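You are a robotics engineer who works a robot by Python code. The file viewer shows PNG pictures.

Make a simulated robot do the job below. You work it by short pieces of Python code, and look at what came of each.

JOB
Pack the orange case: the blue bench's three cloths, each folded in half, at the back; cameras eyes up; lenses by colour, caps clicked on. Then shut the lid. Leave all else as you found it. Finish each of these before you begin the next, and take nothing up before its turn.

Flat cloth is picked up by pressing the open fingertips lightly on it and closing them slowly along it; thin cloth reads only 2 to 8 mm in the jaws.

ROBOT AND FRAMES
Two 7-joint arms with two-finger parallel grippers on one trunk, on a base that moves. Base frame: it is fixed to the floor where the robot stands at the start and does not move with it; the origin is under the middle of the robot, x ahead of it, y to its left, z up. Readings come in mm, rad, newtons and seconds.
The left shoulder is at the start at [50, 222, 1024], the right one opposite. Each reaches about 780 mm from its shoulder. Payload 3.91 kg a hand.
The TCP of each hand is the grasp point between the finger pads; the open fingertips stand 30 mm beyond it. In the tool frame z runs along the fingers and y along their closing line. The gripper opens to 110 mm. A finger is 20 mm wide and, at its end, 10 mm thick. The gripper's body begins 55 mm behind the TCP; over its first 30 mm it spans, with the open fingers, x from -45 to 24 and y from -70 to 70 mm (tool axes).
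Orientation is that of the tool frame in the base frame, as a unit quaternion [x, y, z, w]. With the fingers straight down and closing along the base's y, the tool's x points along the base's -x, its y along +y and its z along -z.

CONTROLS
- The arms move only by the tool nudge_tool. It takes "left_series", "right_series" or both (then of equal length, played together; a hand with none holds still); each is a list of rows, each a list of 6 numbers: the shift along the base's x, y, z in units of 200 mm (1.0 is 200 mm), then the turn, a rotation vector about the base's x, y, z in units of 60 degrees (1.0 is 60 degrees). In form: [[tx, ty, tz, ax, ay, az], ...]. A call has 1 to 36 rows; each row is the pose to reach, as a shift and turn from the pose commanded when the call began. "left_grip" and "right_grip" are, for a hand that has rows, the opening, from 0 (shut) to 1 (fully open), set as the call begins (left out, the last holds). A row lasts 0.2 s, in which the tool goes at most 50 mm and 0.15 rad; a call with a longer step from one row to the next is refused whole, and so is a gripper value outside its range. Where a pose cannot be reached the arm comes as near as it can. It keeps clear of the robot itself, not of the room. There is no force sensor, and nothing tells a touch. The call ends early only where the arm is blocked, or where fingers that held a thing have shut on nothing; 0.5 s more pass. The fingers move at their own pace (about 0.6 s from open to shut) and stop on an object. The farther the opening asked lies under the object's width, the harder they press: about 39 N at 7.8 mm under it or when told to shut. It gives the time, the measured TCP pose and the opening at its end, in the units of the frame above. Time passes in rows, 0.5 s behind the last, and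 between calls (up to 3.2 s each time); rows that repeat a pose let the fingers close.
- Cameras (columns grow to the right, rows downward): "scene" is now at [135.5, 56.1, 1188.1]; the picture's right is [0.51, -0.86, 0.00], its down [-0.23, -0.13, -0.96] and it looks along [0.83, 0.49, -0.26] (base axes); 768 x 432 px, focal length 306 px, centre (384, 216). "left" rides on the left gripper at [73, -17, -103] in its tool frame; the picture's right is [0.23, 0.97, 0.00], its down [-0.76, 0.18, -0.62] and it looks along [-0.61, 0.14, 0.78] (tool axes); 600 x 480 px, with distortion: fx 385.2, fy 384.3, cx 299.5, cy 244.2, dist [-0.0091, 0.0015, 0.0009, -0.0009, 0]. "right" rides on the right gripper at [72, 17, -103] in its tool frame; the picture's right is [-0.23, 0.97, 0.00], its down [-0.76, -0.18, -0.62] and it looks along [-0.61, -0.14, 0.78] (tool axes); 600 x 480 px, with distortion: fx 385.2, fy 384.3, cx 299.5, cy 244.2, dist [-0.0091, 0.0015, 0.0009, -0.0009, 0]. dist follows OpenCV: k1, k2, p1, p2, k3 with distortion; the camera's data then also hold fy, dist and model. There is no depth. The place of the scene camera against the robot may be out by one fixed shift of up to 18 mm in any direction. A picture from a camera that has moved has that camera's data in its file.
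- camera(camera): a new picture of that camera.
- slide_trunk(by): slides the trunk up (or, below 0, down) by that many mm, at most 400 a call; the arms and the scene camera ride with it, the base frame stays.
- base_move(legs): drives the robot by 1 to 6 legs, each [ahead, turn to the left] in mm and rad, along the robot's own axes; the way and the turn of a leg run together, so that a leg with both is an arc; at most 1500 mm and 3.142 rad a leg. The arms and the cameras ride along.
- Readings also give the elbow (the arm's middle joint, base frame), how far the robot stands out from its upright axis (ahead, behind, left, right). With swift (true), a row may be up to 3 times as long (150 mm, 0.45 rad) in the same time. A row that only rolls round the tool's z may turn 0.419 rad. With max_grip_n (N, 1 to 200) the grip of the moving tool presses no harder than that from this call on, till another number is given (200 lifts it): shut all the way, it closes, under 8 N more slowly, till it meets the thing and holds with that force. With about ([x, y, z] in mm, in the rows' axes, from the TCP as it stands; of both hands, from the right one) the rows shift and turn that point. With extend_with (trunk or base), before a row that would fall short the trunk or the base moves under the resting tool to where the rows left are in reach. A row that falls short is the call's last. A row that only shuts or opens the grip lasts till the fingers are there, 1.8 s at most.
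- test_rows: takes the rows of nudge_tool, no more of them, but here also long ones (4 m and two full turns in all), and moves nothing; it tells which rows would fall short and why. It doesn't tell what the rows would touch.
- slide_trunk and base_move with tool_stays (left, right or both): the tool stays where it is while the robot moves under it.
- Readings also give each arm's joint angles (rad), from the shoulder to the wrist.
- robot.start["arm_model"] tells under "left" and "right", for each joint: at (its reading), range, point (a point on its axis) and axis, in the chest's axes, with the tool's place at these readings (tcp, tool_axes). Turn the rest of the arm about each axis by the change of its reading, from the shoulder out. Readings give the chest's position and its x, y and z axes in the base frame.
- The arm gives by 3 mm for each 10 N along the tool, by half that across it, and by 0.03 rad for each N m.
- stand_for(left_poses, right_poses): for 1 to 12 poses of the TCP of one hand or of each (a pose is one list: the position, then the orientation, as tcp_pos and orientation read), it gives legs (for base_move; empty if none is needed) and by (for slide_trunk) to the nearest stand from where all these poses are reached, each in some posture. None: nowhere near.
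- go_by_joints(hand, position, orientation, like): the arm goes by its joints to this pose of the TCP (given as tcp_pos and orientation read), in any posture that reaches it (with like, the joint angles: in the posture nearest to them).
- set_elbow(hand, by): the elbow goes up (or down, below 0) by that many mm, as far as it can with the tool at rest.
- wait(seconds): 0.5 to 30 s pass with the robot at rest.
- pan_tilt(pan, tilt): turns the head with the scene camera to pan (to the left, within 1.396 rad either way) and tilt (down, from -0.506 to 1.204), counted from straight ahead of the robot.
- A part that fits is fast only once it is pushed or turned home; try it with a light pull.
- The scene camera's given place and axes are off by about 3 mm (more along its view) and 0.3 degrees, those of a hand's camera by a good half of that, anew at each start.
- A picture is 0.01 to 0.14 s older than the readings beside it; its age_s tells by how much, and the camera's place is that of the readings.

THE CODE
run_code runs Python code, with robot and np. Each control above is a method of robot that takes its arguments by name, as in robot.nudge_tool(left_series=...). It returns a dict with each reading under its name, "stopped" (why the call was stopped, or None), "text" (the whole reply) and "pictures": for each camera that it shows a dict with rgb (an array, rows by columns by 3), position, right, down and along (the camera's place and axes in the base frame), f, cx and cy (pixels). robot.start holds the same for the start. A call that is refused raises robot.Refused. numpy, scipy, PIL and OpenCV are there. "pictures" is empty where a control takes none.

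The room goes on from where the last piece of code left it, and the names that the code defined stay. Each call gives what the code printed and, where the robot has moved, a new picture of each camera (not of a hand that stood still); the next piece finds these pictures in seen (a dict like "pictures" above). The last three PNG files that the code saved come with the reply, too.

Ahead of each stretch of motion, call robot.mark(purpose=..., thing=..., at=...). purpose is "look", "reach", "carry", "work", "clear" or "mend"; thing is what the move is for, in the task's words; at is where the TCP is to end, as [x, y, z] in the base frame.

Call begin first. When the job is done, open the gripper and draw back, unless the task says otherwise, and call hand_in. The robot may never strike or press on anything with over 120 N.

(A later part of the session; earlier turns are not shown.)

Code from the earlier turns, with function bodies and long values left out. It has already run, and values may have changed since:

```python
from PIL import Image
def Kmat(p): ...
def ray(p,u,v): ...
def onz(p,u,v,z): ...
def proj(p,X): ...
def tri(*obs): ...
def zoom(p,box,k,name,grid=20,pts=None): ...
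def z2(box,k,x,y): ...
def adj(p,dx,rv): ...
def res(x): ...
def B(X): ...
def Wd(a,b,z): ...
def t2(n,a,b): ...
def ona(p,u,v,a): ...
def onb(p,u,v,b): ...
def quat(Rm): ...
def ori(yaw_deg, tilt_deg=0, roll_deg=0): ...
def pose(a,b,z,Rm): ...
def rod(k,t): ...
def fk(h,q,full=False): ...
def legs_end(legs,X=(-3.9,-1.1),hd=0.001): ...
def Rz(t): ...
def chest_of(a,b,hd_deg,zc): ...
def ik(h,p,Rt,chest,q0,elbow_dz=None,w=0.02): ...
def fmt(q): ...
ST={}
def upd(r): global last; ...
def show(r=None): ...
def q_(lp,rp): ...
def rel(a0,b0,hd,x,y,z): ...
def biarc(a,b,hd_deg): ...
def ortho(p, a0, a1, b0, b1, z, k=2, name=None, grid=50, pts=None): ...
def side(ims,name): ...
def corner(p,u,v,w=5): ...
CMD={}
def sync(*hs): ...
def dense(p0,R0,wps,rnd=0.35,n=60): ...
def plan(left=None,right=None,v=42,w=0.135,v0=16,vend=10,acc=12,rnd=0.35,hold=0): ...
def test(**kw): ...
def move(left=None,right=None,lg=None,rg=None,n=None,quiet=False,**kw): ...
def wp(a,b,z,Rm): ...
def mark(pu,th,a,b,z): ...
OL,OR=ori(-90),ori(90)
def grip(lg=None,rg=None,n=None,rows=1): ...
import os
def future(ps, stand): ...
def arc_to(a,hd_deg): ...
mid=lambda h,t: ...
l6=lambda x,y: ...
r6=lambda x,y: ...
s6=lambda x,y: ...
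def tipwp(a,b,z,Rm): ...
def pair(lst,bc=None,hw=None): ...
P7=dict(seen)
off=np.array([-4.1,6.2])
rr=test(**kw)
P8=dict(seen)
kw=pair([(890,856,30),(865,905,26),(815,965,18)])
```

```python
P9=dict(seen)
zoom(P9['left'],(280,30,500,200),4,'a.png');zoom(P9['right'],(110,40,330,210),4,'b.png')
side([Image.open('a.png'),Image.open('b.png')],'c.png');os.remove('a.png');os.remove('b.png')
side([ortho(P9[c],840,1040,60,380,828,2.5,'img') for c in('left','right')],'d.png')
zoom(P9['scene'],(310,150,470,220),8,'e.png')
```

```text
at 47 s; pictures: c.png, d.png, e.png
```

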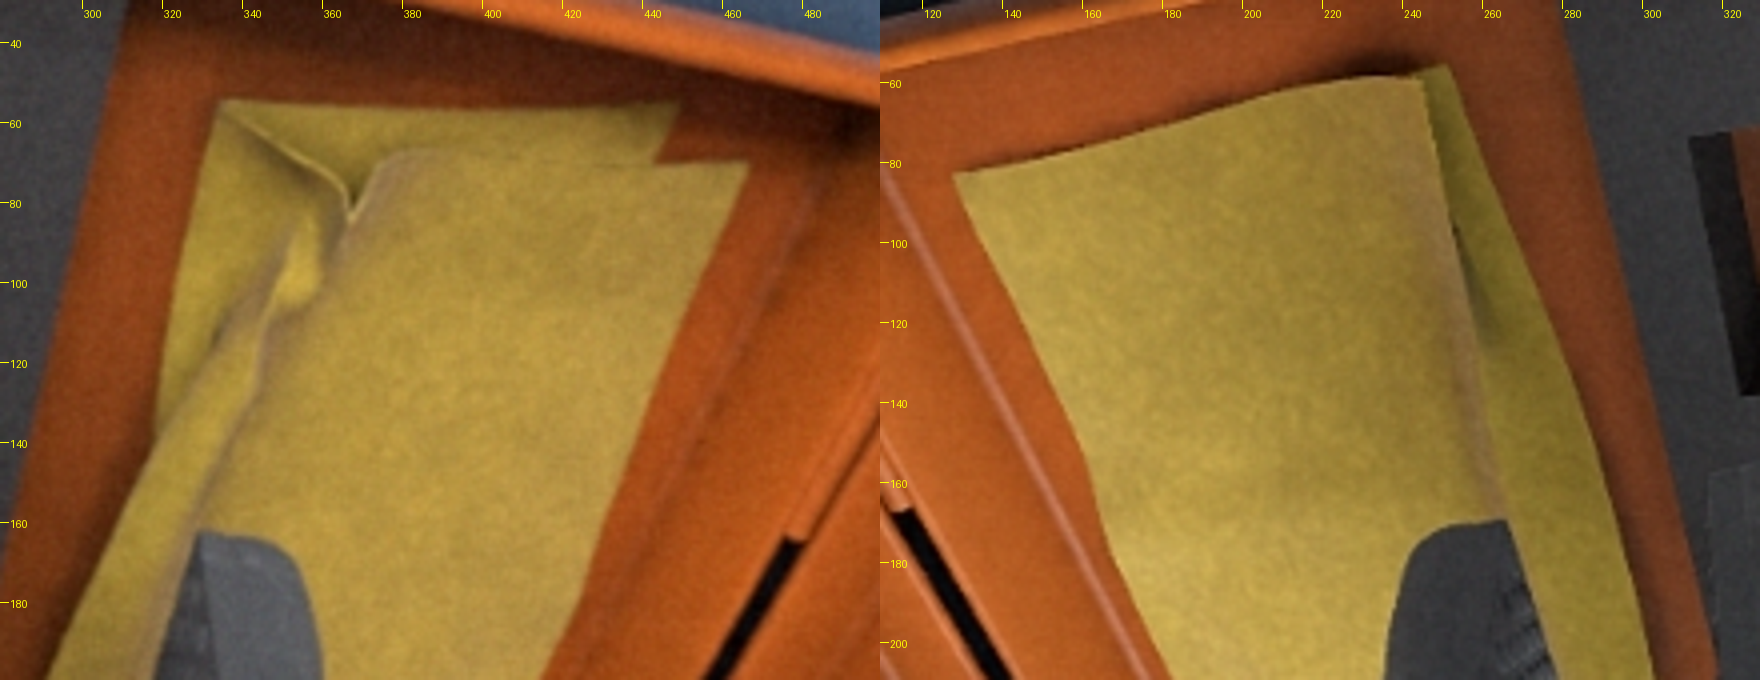

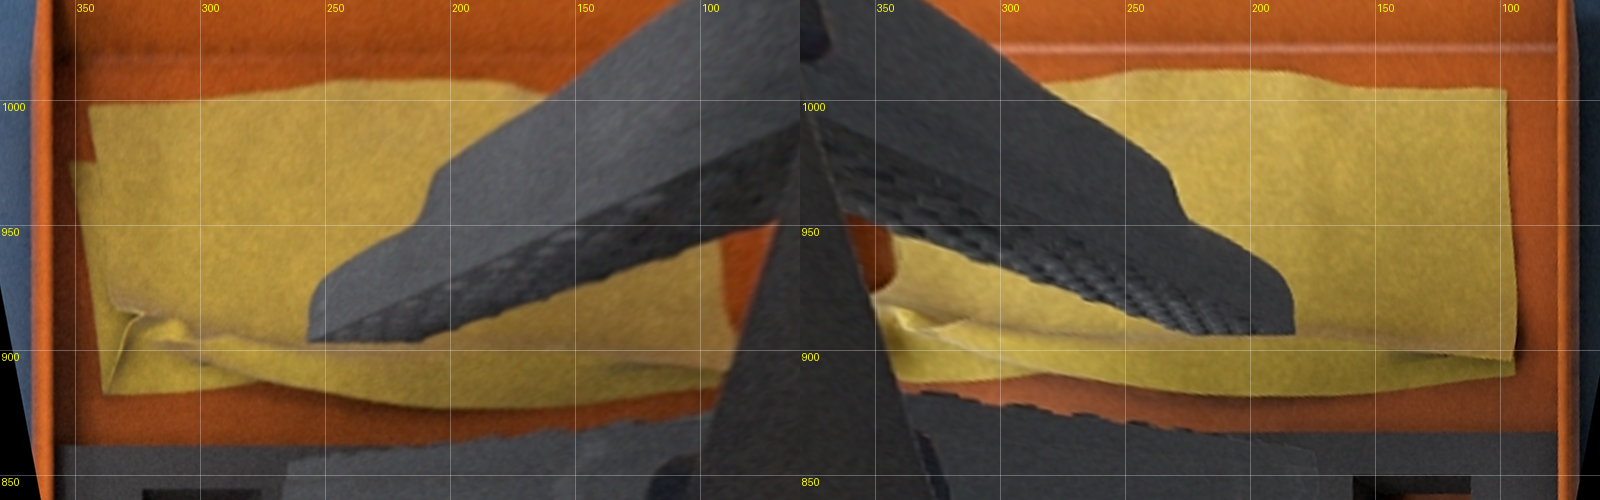

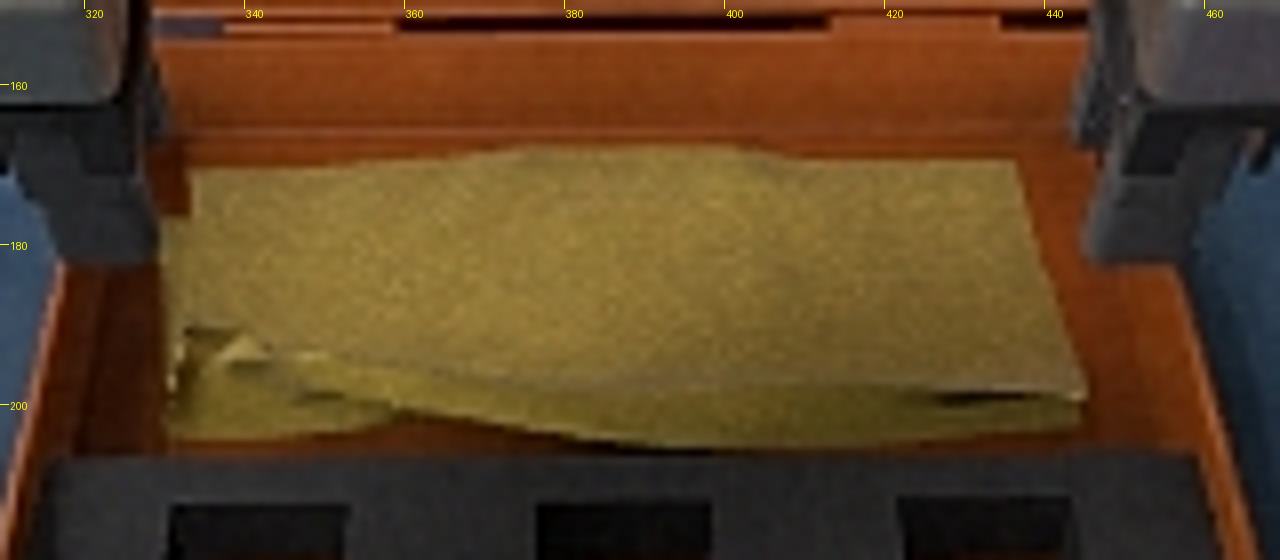

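```python
s9=lambda x,y:np.array(z2((310,150),8,x,y))+off
for n_,a,b in(('kink',(367,84),s9(215,330)),('top corner',(466.5,69.5),s9(191,171)),('bot corner',(449,55),s9(160,217)),('fold',(334,54),s9(168,438))):
    X,e=tri((P9['left'],*a),(P9['scene'],*b));print(n_,B(X),e)
for n_,a,b in(('R top corner',(127.5,82),s9(1015,160)),('R ridge',(245,58),s9(1088,392)),('R fold',(251.5,55),s9(1081,428))):
    X,e=tri((P9['right'],*a),(P9['scene'],*b));print(n_,B(X),e)
Sx=dict(P9['scene']);Sx['cx']-=off[0];Sx['cy']-=off[1]
ortho(Sx,420,720,-230,380,822.5,2,'a.png')
```

```text
kink [906.5 325.7 844. ] [2.2, 2.2]
top corner [999.2 344.5 826. ] [0.8, 0.8]
bot corner [978.  351.5 825.3] [1.2, 1.2]
fold [883.6 337.5 826.9] [1.5, 1.5]
R top corner [1002.7   96.1  827.9] [0.6, 0.6]
R ridge [888.   91.6 840.5] [0.6, 0.6]
R fold [888.5  92.4 827.7] [1.6, 1.6]
at 47 s; pictures: a.png
```

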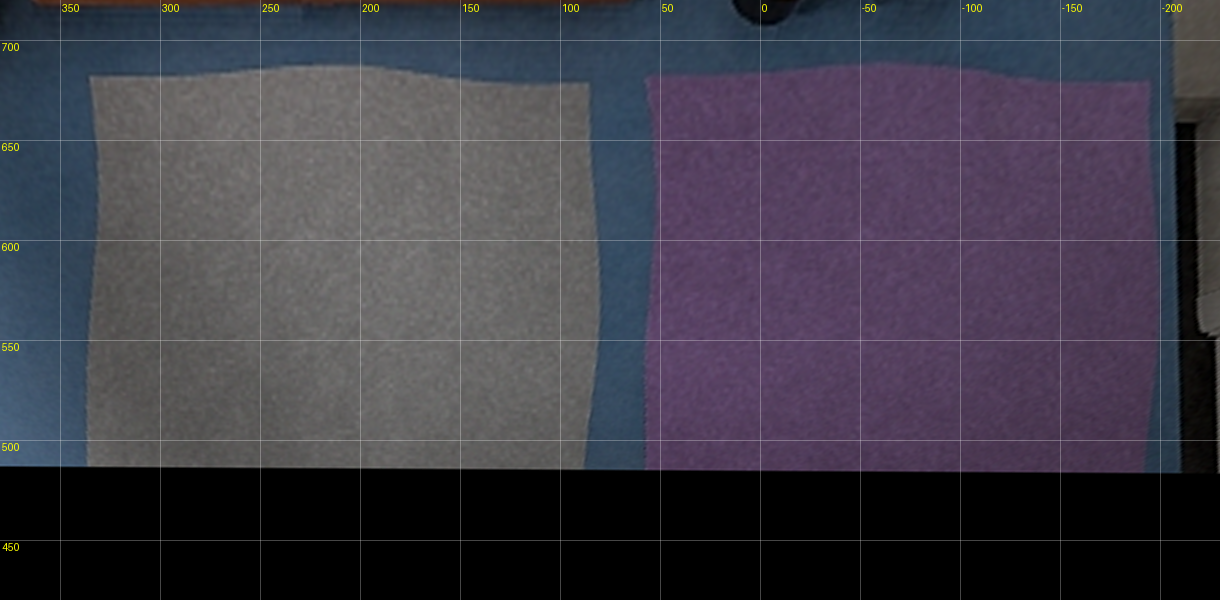

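```python
mark("mend","yellow cloth",900,317,864)
kw=dict(left=[tipwp(897,317,880,ori(-90,10)),tipwp(905,317,834,ori(-90,10))],v=30,acc=6,vend=6)
rr=test(**kw)
if 'every row is in reach' in rr['text']: move(lg=28,**kw)
```

```text
8 rows: every row is in reach
t 49.0 stopped None {"left joints allow a turn about the tool's z of": [2.094, -4.014]}
  left [899.6 316.9 863.5] z-axis [ 17.7  -0.3 -98.4] y-axis [98.4 -0.1 17.7] w 28.4 [ 1.24  0.14 -1.32  0.74  1.11 -1.31 -0.97]
  right [805.7 113.8 993.4] z-axis [ 30.9  -0.3 -95.1] y-axis [-95.1  -0.2 -30.9] w 18.3 [ 1.46  0.51 -1.45  1.63  1.20 -1.50 -0.46]
  base [288.  217.5] -0.09 chest [ 284.   216.6 1180.9] out [660.0, 290.0, 320.0, 410.0] head [-0.002, 0.799]
  err left [-0.1 -0.1 -0. ] [-2.4 -3.4 -1. ] rows 8
at 49 s; pictures: scene, left
```

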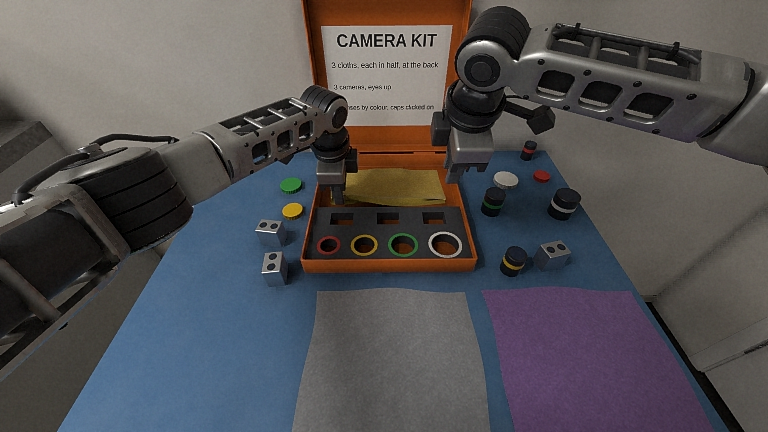

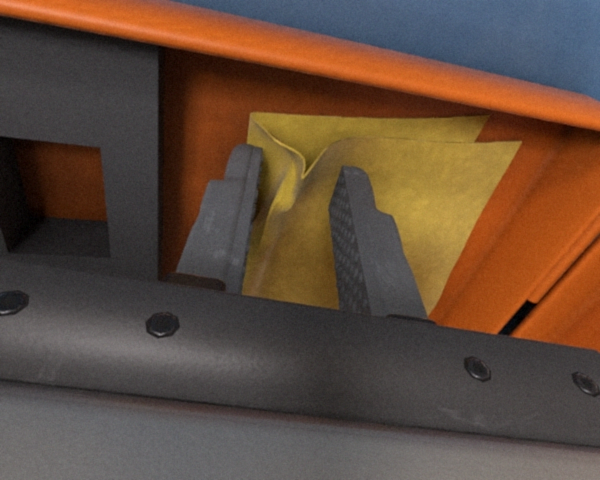

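```python
mark("mend","yellow cloth",885,317,866)
move(left=[tipwp(892,317,836,ori(-90,10))],lg=0,n=10,v=3,v0=3,vend=3,hold=2)
```

```text
t 50.6 stopped None {"left joints allow a turn about the tool's z of": [2.094, -4.014]}
  left [886.6 317.1 865.6] z-axis [ 17.4  -0.2 -98.5] y-axis [98.5 -0.1 17.4] w 2.2 [ 1.23  0.20 -1.33  0.87  1.09 -1.34 -0.90]
  right [805.7 113.8 993.4] z-axis [ 30.9  -0.3 -95.1] y-axis [-95.1  -0.2 -30.9] w 18.3 [ 1.46  0.51 -1.45  1.63  1.20 -1.50 -0.46]
  base [288.  217.5] -0.09 chest [ 283.9  216.6 1180.9] out [650.0, 290.0, 330.0, 410.0] head [-0.002, 0.799]
  err left [-0.2  0.1  0.1] [-2.1 -0.6 -1. ] rows 7
at 51 s; pictures: scene, left
```

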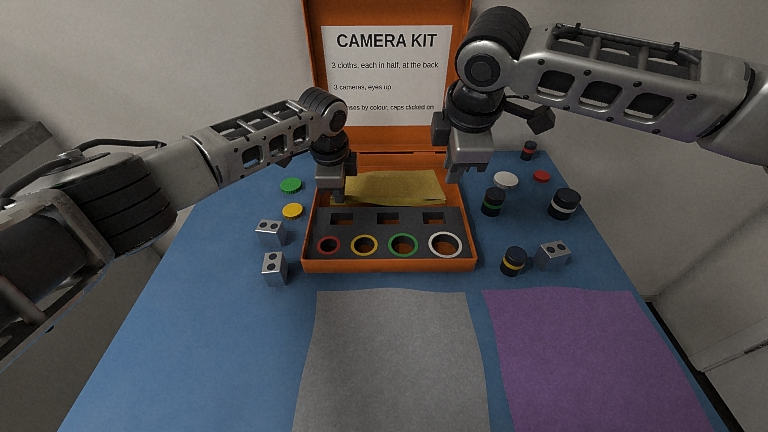

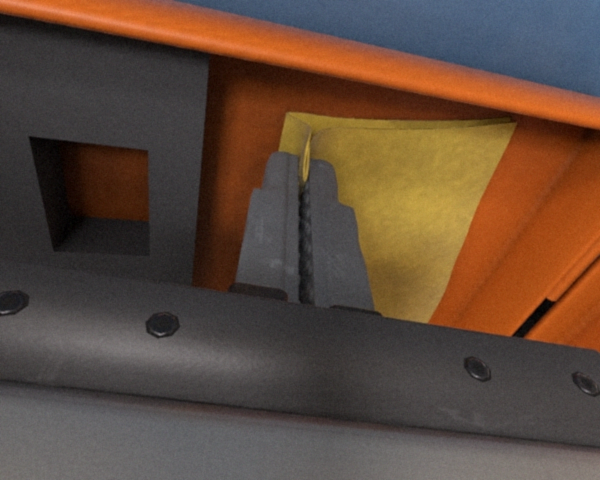

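```python
mark("clear","yellow cloth",850,317,920)
move(left=[tipwp(891,317,837,ori(-90,16)),tipwp(879,317,843,ori(-90,22)),tipwp(869,317,864,ori(-90,22)),tipwp(835,318,930,ori(-90,18))],lg=13,v=22,acc=2.5,v0=3,vend=12,w=0.1)
```

```text
t 53.2 stopped None {"left joints allow a turn about the tool's z of": [2.443, -4.538]}
  left [825.4 318.1 959.1] z-axis [ 31.1  -0.1 -95.1] y-axis [95.1  0.1 31.1] w 13.2 [ 1.30  0.47 -1.32  1.53  1.06 -1.52 -0.55]
  right [805.7 113.7 993.4] z-axis [ 30.9  -0.3 -95.1] y-axis [-95.1  -0.2 -30.9] w 18.3 [ 1.47  0.51 -1.45  1.63  1.20 -1.51 -0.46]
  base [288.  217.4] -0.09 chest [ 283.9  216.5 1180.5] out [580.0, 290.0, 410.0, 410.0] head [-0.002, 0.799]
  err left [-0.4  0.1  0.6] [-1.8 -1.6  0.9] rows 11
at 53 s; pictures: scene, left
```

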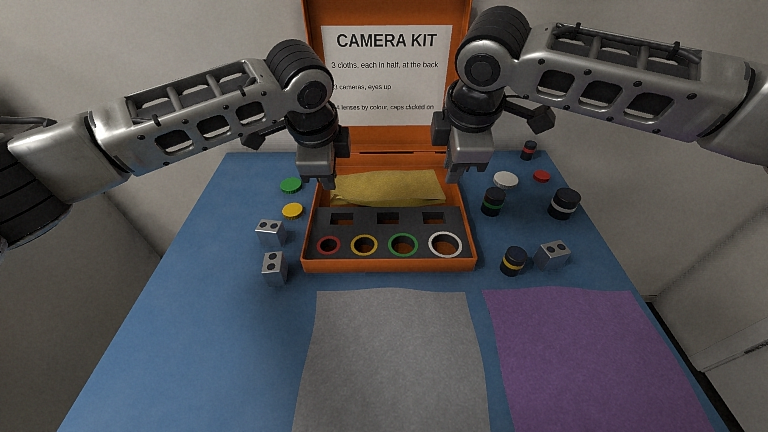

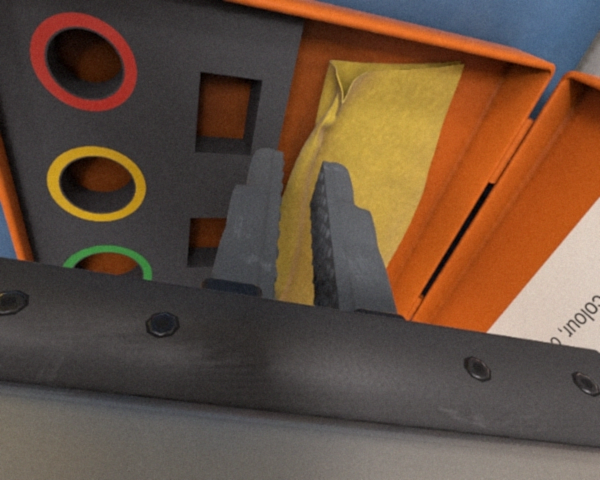

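```python
P10=dict(seen)
zoom(P10['left'],(260,30,480,230),4,'a.png');zoom(P10['scene'],(310,150,470,220),6,'b.png')
side([Image.open('a.png'),Image.open('b.png')],'c.png');os.remove('a.png');os.remove('b.png')
mark("reach","grey cloth",554,319,900)
kw=dict(left=[wp(640,319,965,ori(-90,5)),wp(555,319,925,OL)],right=[wp(640,110,975,ori(90,5)),wp(552,110,925,OR)])
rr=test(**kw)
if 'every row is in reach' in rr['text']: move(lg=32,rg=32,**kw)
```

```text
9 rows: every row is in reach
t 55.4 stopped None {"left joints allow a turn about the tool's z of": [3.142, -2.967], "right joints allow a turn about the tool's z of": [2.967, -3.142]}
  left [555.  319.7 925. ] z-axis [  -0.    -0.3 -100. ] y-axis [100.    0.3  -0. ] w 32.2 [ 1.09  0.66 -1.38  2.37  1.22 -1.75  0.07]
  right [551.9 110.  925. ] z-axis [   0.3    0.2 -100. ] y-axis [-100.     0.2   -0.3] w 32.3 [ 1.25  0.68 -1.55  2.38  1.27 -1.62  0.11]
  base [288.  217.5] -0.09 chest [ 284.   216.6 1180.3] out [350.0, 290.0, 450.0, 450.0] head [-0.002, 0.799]
  err left [-0.   0.7  0. ] [-2.8  0.3  2.6] rows 9
  err right [-0.1 -0.   0. ] [ 2.5 -3.1 -1.8] rows 9
at 55 s; pictures: scene, right, left, c.png
```

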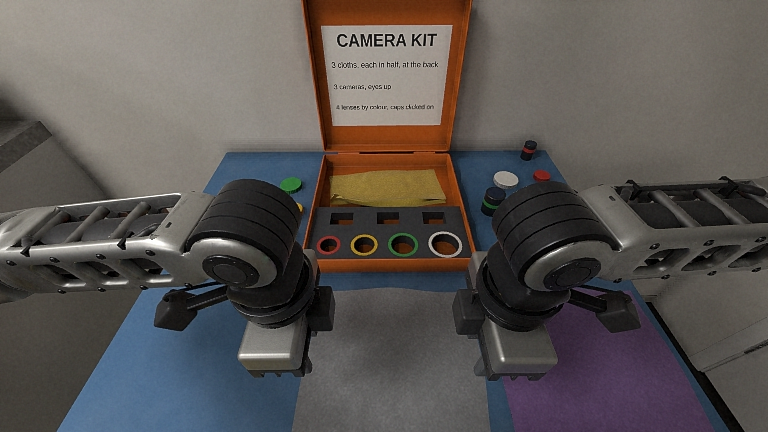

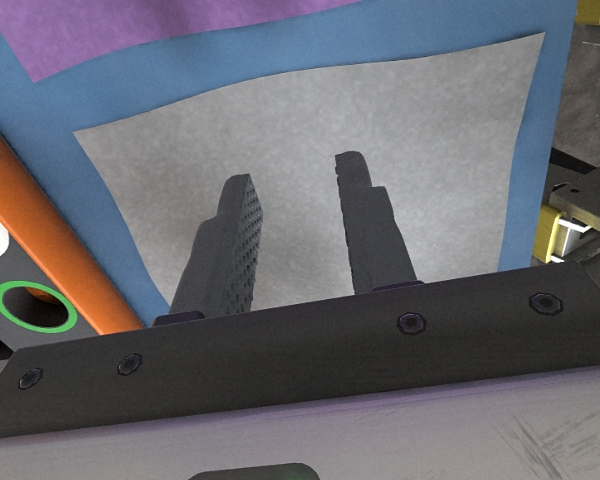

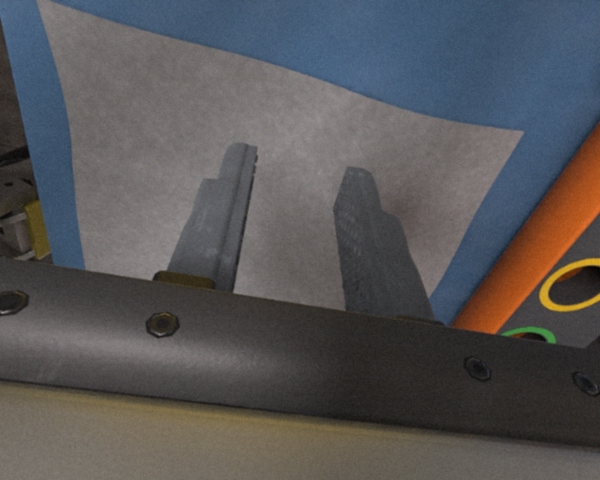

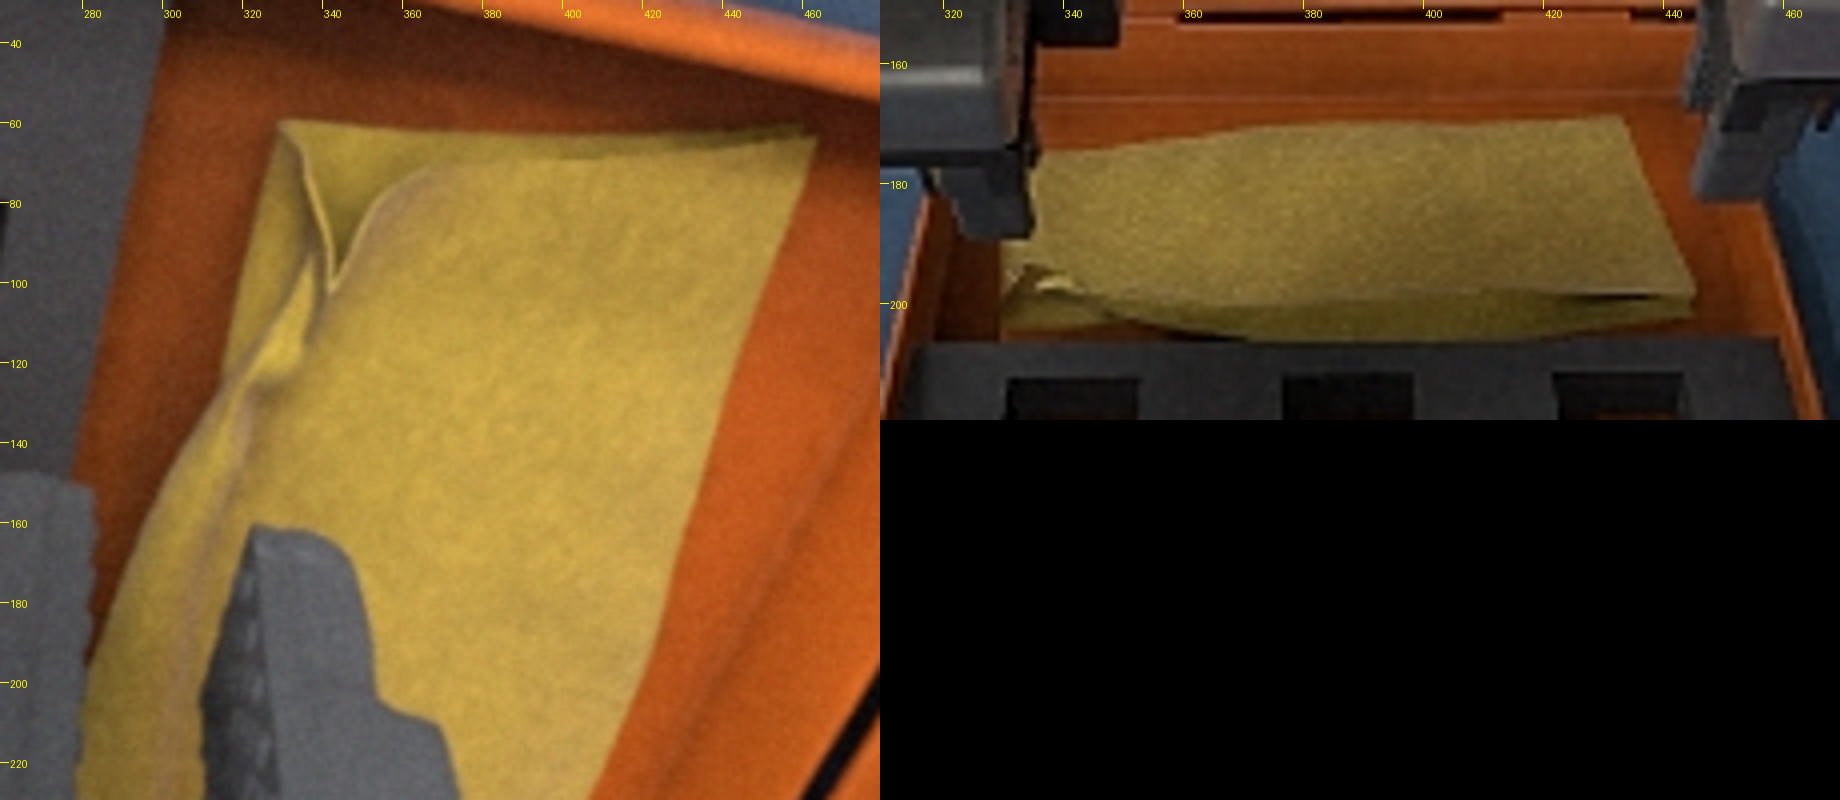

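```python
P11=dict(seen)
for n_,c,uv in(('FL','left',(37.5,-1)),('BL','left',(524,131)),('FR','right',(544.5,32)),('BR','right',(72.5,132))): print(n_,B(onz(P11[c],*uv,822)))
side([ortho(P11[c],400,720,60,380,822,2,'img') for c in('left','right')],'a.png')
```

```text
FL [426.7 343.5 822. ]
BL [679.2 338.8 822. ]
FR [429.1  97.1 822. ]
BR [676.7  90.3 822. ]
at 55 s; pictures: a.png
```

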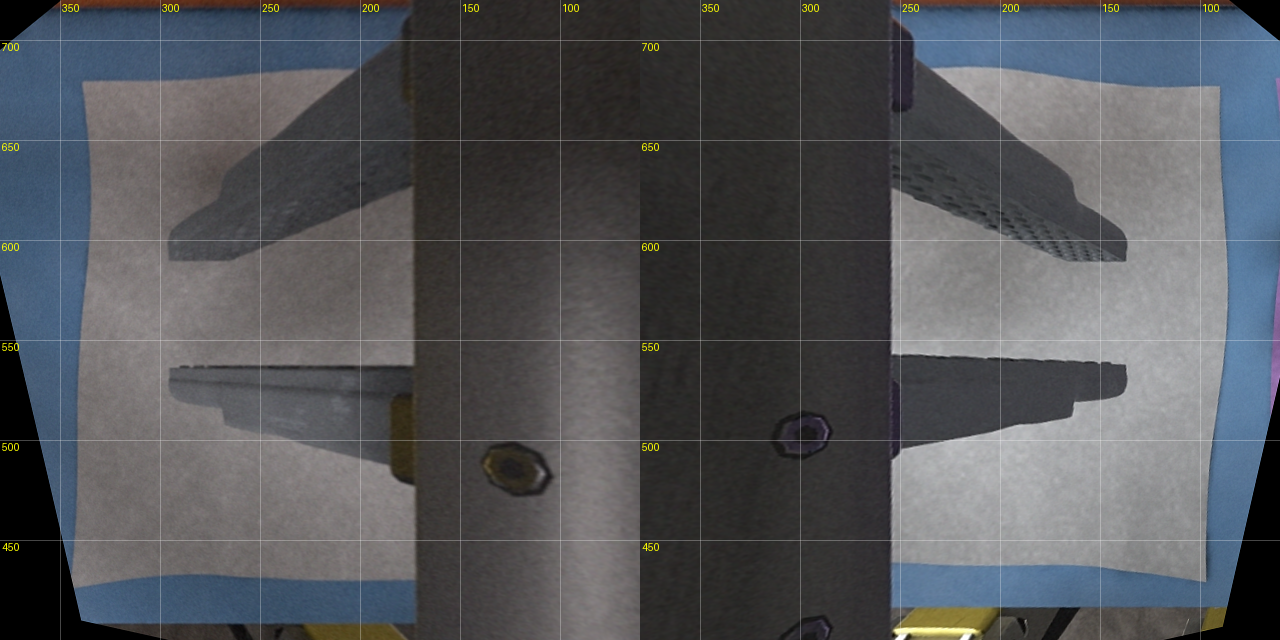

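```python
mark("reach","grey cloth",555.5,319,850)
move(left=[wp(555.5,319,858,OL),wp(555.5,319,849.5,OL)],right=[wp(551.5,110,858,OR),wp(551.5,110,849.7,OR)],v=25,acc=4,vend=3)
ez_=[(ST[h]['p']-CMD[h][0])[2] for h in('left','right')]
if min(ez_)>1.2:
    mark("work","grey cloth",555.5,319,850);grip(0,0,n=7)
```

```text
t 56.9 stopped None {"left joints allow a turn about the tool's z of": [3.491, -3.316], "right joints allow a turn about the tool's z of": [3.316, -3.491]}
  left [555.3 318.7 851.2] z-axis [   0.1   -0.2 -100. ] y-axis [100.    0.3   0.1] w 32.2 [ 0.95  0.67 -1.51  2.26  0.99 -1.61 -0.01]
  right [551.9 109.5 851.6] z-axis [   0.6    0.2 -100. ] y-axis [-100.     0.2   -0.6] w 32.3 [ 1.11  0.68 -1.68  2.27  1.03 -1.51  0.06]
  base [288.  217.4] -0.09 chest [ 283.5  216.5 1180.6] out [340.0, 290.0, 450.0, 450.0] head [-0.002, 0.799]
  err left [-0.2 -0.3  1.7] [-1.6 -1.2  2.6] rows 6
  err right [ 0.4 -0.5  1.9] [ 2.1 -5.9 -1.8] rows 6
t 59.8 stopped None {"left joints allow a turn about the tool's z of": [3.491, -3.316], "right joints allow a turn about the tool's z of": [3.316, -3.491]}
  left [556.2 318.8 851.3] z-axis [   0.7   -0.5 -100. ] y-axis [100.   -0.2   0.7] w 2.1 [ 0.95  0.67 -1.51  2.26  0.98 -1.61 -0.01]
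  right [551.2 110.3 851.6] z-axis [   0.5    0.4 -100. ] y-axis [-100.    -0.5   -0.5] w 5.5 [ 1.11  0.68 -1.68  2.27  1.03 -1.51  0.05]
  base [288.1 217.3] -0.09 chest [ 283.6  216.6 1180.3] out [340.0, 290.0, 450.0, 450.0] head [-0.002, 0.799]
  err left [ 0.7 -0.2  1.8]
  err right [-0.3  0.3  1.9]
at 60 s; pictures: scene, right, left
```

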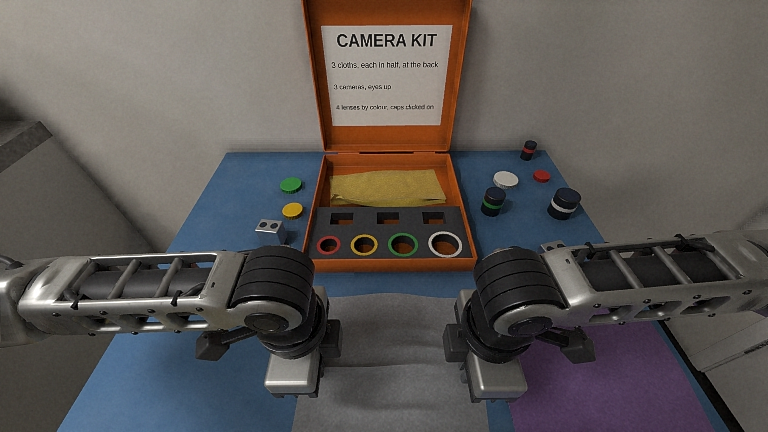

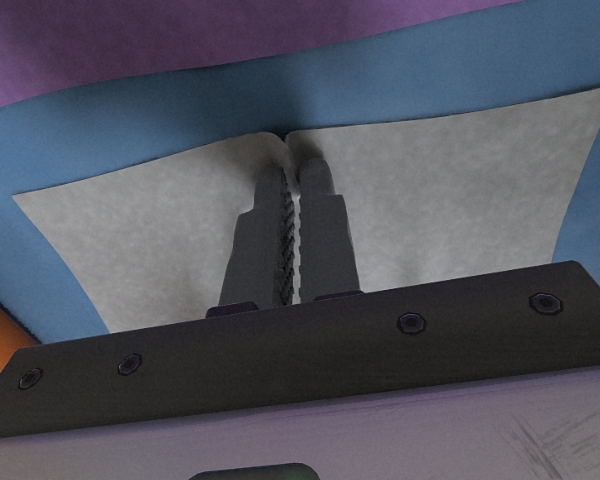

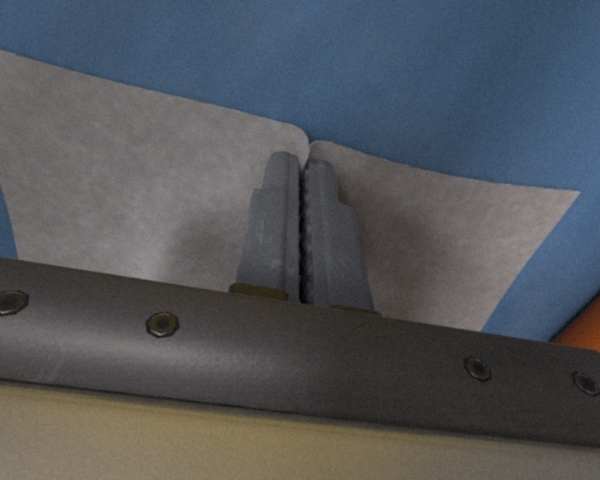

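```python
mark("work","grey cloth",620,319,1025)
grip(0,0,n=20)
if max(ST['left']['w'],ST['right']['w'])<4 and min(ST['left']['w'],ST['right']['w'])>1:
    kw=dict(left=[wp(556,319.3,950,OL),tipwp(640,321,998,ori(-90,12))],right=[wp(552,109.7,950,OR),tipwp(640,111,998,ori(90,12))],v=28,v0=8,acc=6,vend=12)
    rr=test(**kw)
    if 'every row is in reach' in rr['text']: move(**kw)
```

```text
t 60.6 stopped None {"left joints allow a turn about the tool's z of": [3.491, -3.316], "right joints allow a turn about the tool's z of": [3.316, -3.491]}
  left [556.3 318.7 851.4] z-axis [   0.2   -0.6 -100. ] y-axis [100.   -0.2   0.2] w 2.0 [ 0.95  0.68 -1.51  2.26  0.99 -1.61 -0.01]
  right [552.1 110.7 851.7] z-axis [   0.2    0.4 -100. ] y-axis [-100.     0.    -0.2] w 2.0 [ 1.11  0.68 -1.68  2.27  1.04 -1.51  0.05]
  base [288.  217.4] -0.09 chest [ 283.6  216.6 1180.3] out [340.0, 290.0, 450.0, 450.0] head [-0.002, 0.799]
  err left [ 0.8 -0.3  1.9]
  err right [0.6 0.7 2. ]
10 rows: every row is in reach
t 63.0 stopped None {"left joints allow a turn about the tool's z of": [2.967, -2.967], "right joints allow a turn about the tool's z of": [2.967, -2.967]}
  left [ 633.7  320.9 1028.7] z-axis [ 20.4  -0.9 -97.9] y-axis [97.9 -0.2 20.4] w 2.0 [ 1.46  0.66 -1.32  2.26  1.41 -1.76 -0.02]
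  right [ 633.8  110.9 1027.9] z-axis [ 20.4   0.4 -97.9] y-axis [-97.9  -0.2 -20.4] w 2.0 [ 1.49  0.66 -1.36  2.25  1.42 -1.73 -0.02]
  base [288.  217.5] -0.09 chest [ 284.   216.6 1180.4] out [390.0, 290.0, 460.0, 450.0] head [-0.002, 0.799]
  err left [-0.  -0.1  1.4] [-8.3  3.6 -4.2] rows 10
  err right [ 0.  -0.1  0.6] [3.9 3.5 2.7] rows 10
at 63 s; pictures: scene, right, left
```

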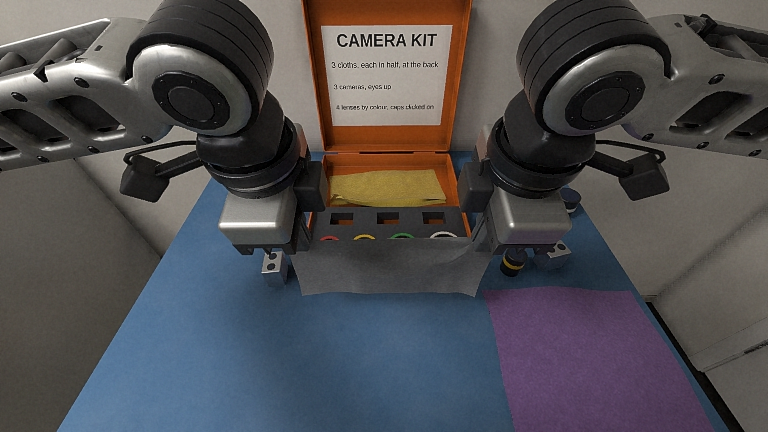

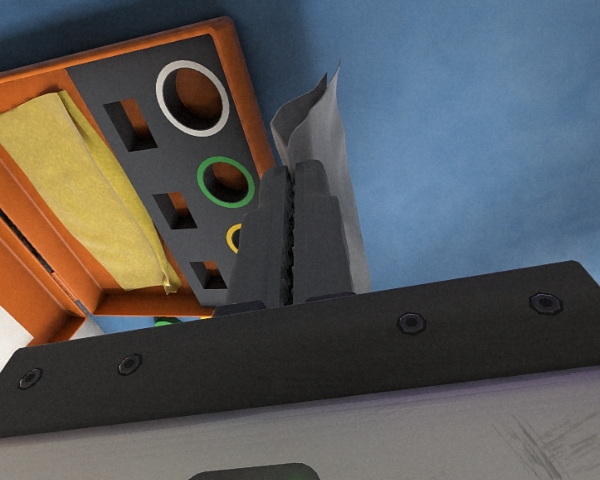

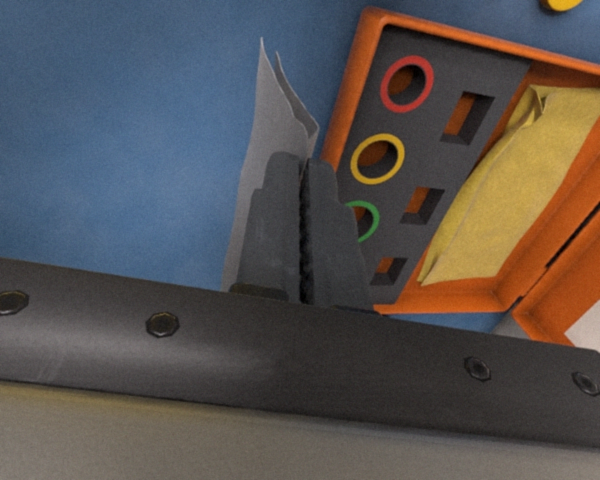

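```python
P12=dict(seen)
for n_,c,uv,sv in(('Lnear','left',(261,37),(302,295)),('Rnear','right',(341,60),(476,296))):
    X,e=tri((P12[c],*uv),(P12['scene'],*(np.array(sv)+off*1.3)));print(n_,B(X),e)
BC=218;HW=104.7
kw=pair([(950,1000,36),(1006,948,36)]);kw.update(v=32,acc=6,v0=12,vend=8)
rr=test(**kw)
mark("carry","grey cloth",989,322,972)
if 'every row is in reach' in rr['text']: move(**kw)
```

```text
Lnear [637.  342.4 881. ] [1.5, 1.5]
Rnear [631.   93.9 894. ] [2.7, 2.7]
15 rows: every row is in reach
t 67.9 stopped None {"left joints allow a turn about the tool's z of": [2.094, -4.363], "right joints allow a turn about the tool's z of": [4.189, -2.094]}
  left [988.3 321.9 972.4] z-axis [ 58.6  -0.3 -81. ] y-axis [81.   0.1 58.6] w 2.0 [ 1.41  0.17 -1.40  0.78  0.97 -1.05 -0.86]
  right [988.6 113.8 972.7] z-axis [ 58.6   0.  -81. ] y-axis [-81.   -0.3 -58.6] w 2.0 [ 1.42  0.14 -1.42  0.75  0.99 -1.04 -0.87]
  base [288.  217.4] -0.09 chest [ 283.9  216.6 1180.7] out [730.0, 290.0, 320.0, 310.0] head [-0.002, 0.799]
  err left [-0.  -0.8  0.1] [-2.9  1.8 -1.1] rows 15
  err right [0.2 0.5 0.4] [-1.1  1.6  2.4] rows 15
at 68 s; pictures: scene, right, left
```

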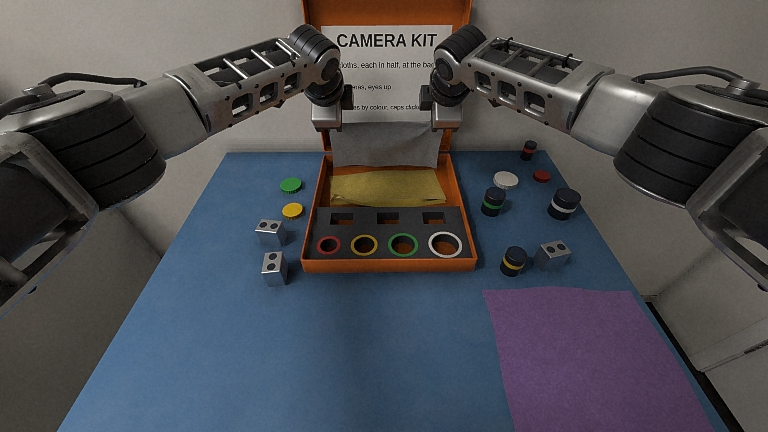

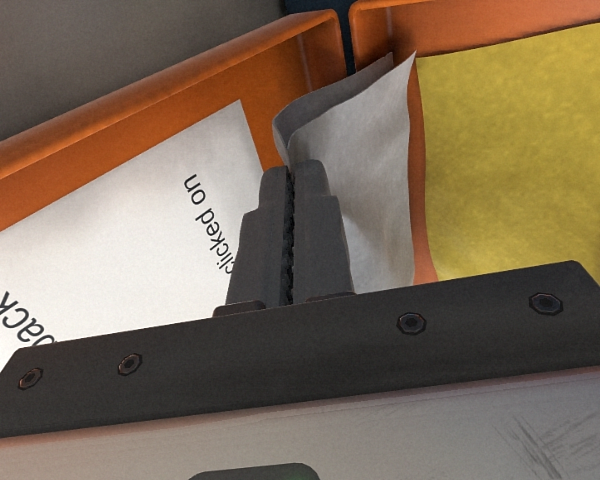

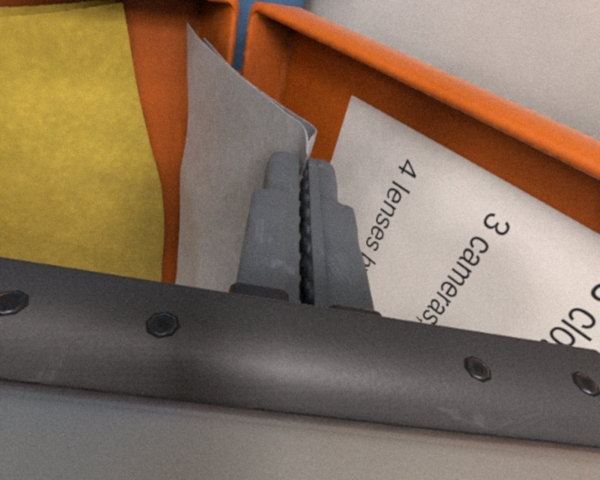

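```python
kw=pair([(998,936,36),(982,924,35),(960,905,34),(926,872,32),(899,845,30)]);kw.update(v=12,acc=4,v0=7,vend=5,w=0.05,rnd=0.5)
mark("carry","grey cloth",884,322,871)
move(**kw)
```

```text
t 71.8 stopped None {"left joints allow a turn about the tool's z of": [2.793, -4.538], "right joints allow a turn about the tool's z of": [4.538, -2.793]}
  left [883.9 322.2 870.7] z-axis [ 50.5  -1.1 -86.3] y-axis [86.3 -0.1 50.5] w 2.0 [ 1.22  0.41 -1.51  1.31  0.83 -1.11 -0.52]
  right [883.7 113.1 871.1] z-axis [ 50.1   0.4 -86.5] y-axis [-86.5   0.2 -50.1] w 2.0 [ 1.25  0.39 -1.54  1.29  0.85 -1.10 -0.50]
  base [288.  217.5] -0.09 chest [ 283.9  216.5 1180.2] out [620.0, 290.0, 390.0, 380.0] head [-0.002, 0.799]
  err left [-0.1 -0.5 -0.3] [-9.3 -5.3 -6.1] rows 13
  err right [-0.3 -0.2  0.1] [ 4.1 -1.4  0.4] rows 13
at 72 s; pictures: scene, right, left
```

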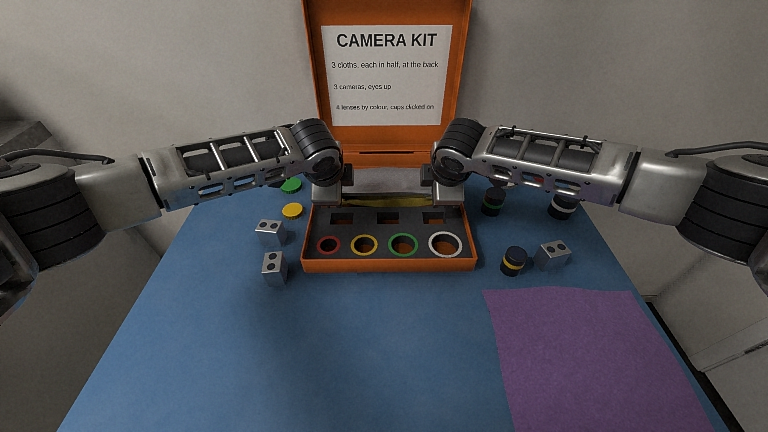

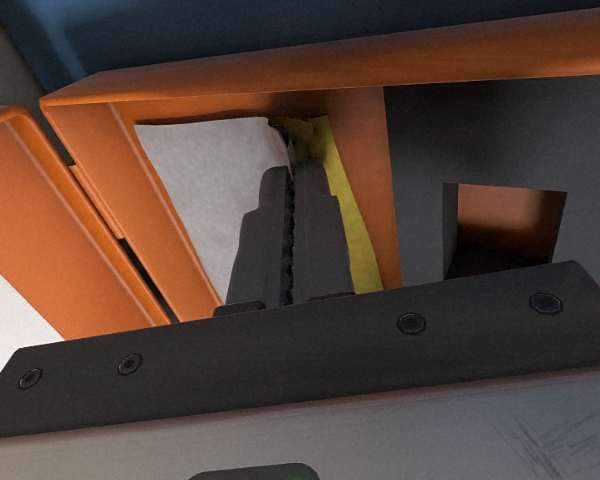

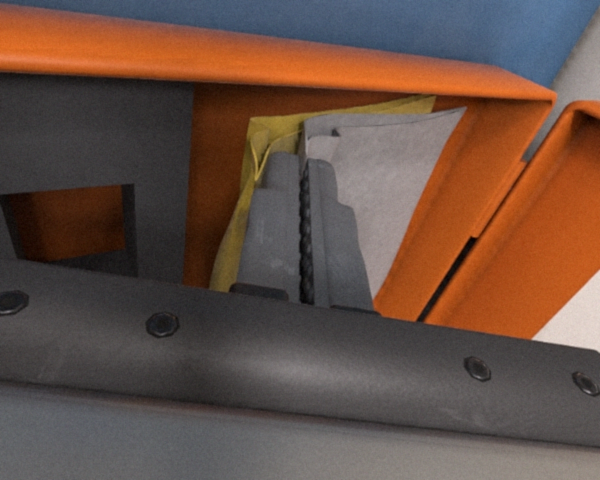

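```python
kw=pair([(892,842,30)]);move(v=5,v0=5,vend=5,quiet=True,**kw)
mark("clear","grey cloth",806,322,990)
grip(16,16,n=20)
kw=pair([(880,858,30),(858,905,26),(815,960,18)]);kw.update(v=30,acc=5,v0=5,vend=14)
move(**kw)
```

```text
t 73.2 stopped None {"left joints allow a turn about the tool's z of": [2.793, -4.538], "right joints allow a turn about the tool's z of": [4.538, -2.793]}
  left [876.9 322.6 867.6] z-axis [ 50.3  -0.1 -86.4] y-axis [86.4  0.4 50.3] w 16.0 [ 1.21  0.42 -1.51  1.33  0.81 -1.12 -0.49]
  right [876.8 112.6 868.1] z-axis [ 50.2   0.2 -86.5] y-axis [-86.5   0.3 -50.2] w 16.0 [ 1.24  0.40 -1.55  1.32  0.83 -1.11 -0.48]
  base [288.  217.5] -0.09 chest [ 283.9  216.6 1180.2] out [620.0, 290.0, 390.0, 380.0] head [-0.002, 0.799]
  err left [-0.1 -0.1 -0.4]
  err right [-0.2 -0.7  0.1]
t 75.3 stopped None {"left joints allow a turn about the tool's z of": [2.618, -3.84], "right joints allow a turn about the tool's z of": [3.84, -2.618]}
  left [805.5 323.2 989.2] z-axis [ 30.8  -0.4 -95.1] y-axis [95.2  0.2 30.8] w 16.0 [ 1.41  0.53 -1.39  1.65  1.16 -1.53 -0.48]
  right [805.9 113.  988.8] z-axis [ 31.2  -0.  -95. ] y-axis [-95.   -0.  -31.2] w 16.0 [ 1.44  0.51 -1.43  1.63  1.18 -1.51 -0.47]
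  base [288.  217.5] -0.09 chest [ 284.   216.6 1180.3] out [560.0, 290.0, 420.0, 410.0] head [-0.002, 0.799]
  err left [-0.2  0.5  0.7] [-4.2  1.5  0.5] rows 8
  err right [ 0.2 -0.3  0.3] [-0.4 -3.4 -0.1] rows 8
at 75 s; pictures: scene, right, left
```

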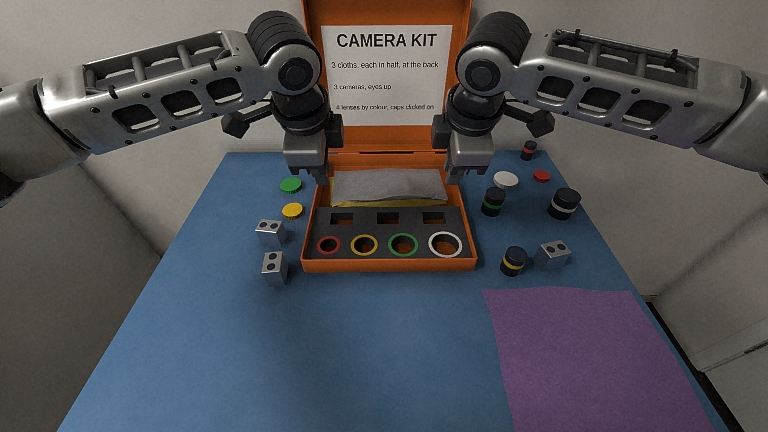

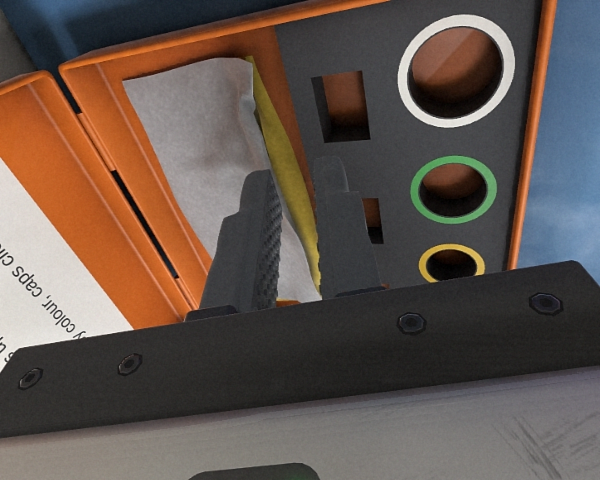

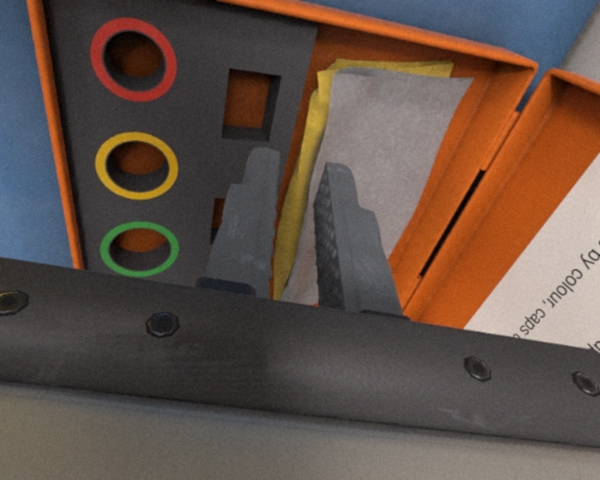

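```python
P13=dict(seen)
lg,stand=arc_to(228,-15);print(lg,stand)
tl=future(wp(556,41,950,OL),stand);tr=future(wp(552,-168,950,OR),stand);print(B(tl[0]),B(tr[0]))
kw=dict(left=[tl],right=[tr],v=42,acc=10,v0=14,vend=12)
rr=test(**kw)
mark("reach","purple cloth",556,41,950)
if 'every row is in reach' in rr['text']:
    move(lg=32,rg=32,**kw)
    upd(robot.base_move(legs=lg));show();sync()
```

```text
[[-60.72120254574378, -0.26017993877991497]] (np.float64(227.9999999999951), np.float64(225.42245299838703), -15)
[652.4 123.6 950. ] [702.3 -79.4 950. ]
9 rows: every row is in reach
t 77.5 stopped None {"left joints allow a turn about the tool's z of": [3.142, -2.793], "right joints allow a turn about the tool's z of": [4.014, -1.92]}
  left [652.2 123.4 949.9] z-axis [   0.4   -0.1 -100. ] y-axis [96.6 25.7  0.4] w 31.9 [ 1.29 -0.03 -1.42  1.54  1.28 -1.72  0.22]
  right [702.3 -79.7 950.1] z-axis [  -0.1    0.1 -100. ] y-axis [-96.6 -25.9   0.1] w 31.9 [ 1.34  1.10 -1.42  1.87  1.46 -1.55 -1.07]
  base [288.  217.5] -0.09 chest [ 283.9  216.6 1180.9] out [480.0, 290.0, 290.0, 540.0] head [-0.002, 0.799]
  err left [-0.2 -0.3 -0.1] [-1.4 -4.3 -0. ] rows 9
  err right [-0.  -0.4  0.1] [1.4 1.4 1.7] rows 9
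t 79.0 stopped None {}
  left [556.4  38.9 949.8] z-axis [   0.2   -0.3 -100. ] y-axis [100.   -0.3   0.2] w 31.9 [ 1.29 -0.03 -1.42  1.54  1.28 -1.72  0.22]
  right [ 552.4 -170.4  950. ] z-axis [  -0.1    0.2 -100. ] y-axis [-100.     0.2    0.1] w 31.9 [ 1.34  1.10 -1.42  1.87  1.46 -1.55 -1.07]
  base [229.  226.8] -15.16 chest [ 224.9  224.2 1180.9] out [480.0, 290.0, 290.0, 540.0] head [-0.002, 0.799]
at 79 s; pictures: scene, right, left
```

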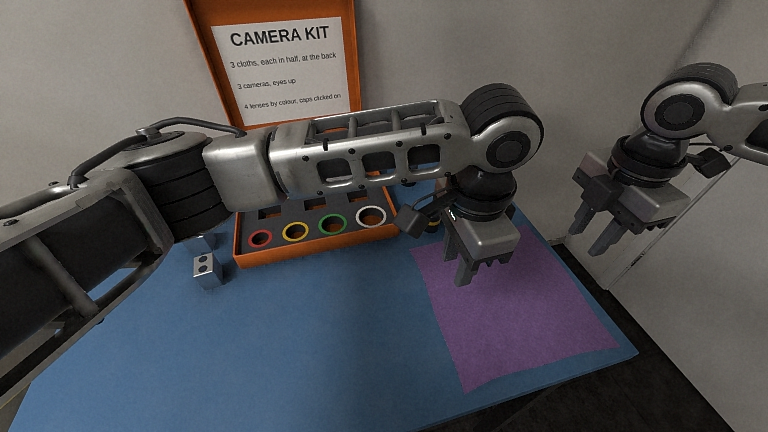

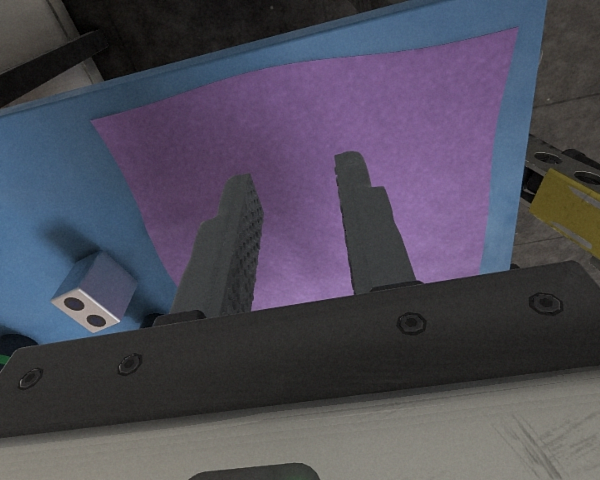

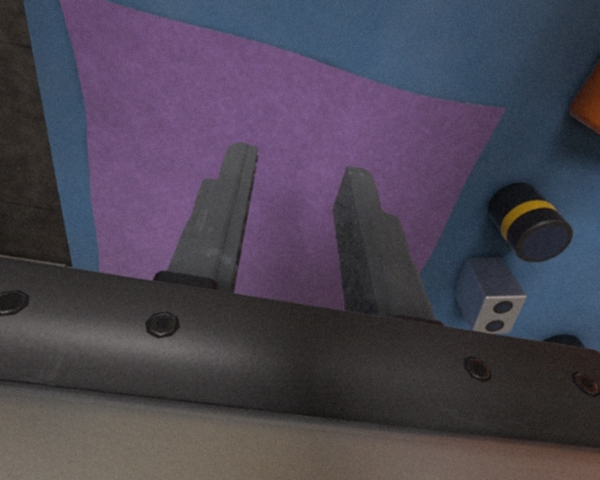

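```python
P14=dict(seen)
for n_,c,uv in(('FL','left',(58,-8)),('BL','left',(504,108)),('FR','right',(519,27)),('BR','right',(90,120))): print(n_,B(onz(P14[c],*uv,822)))
side([ortho(P14[c],400,720,-220,100,822,2,'img') for c in('left','right')],'a.png')
```

```text
FL [426.2  63.3 822. ]
BL [678.2  60.8 822. ]
FR [ 429.6 -181.7  822. ]
BR [ 678.8 -188.2  822. ]
at 79 s; pictures: a.png
```

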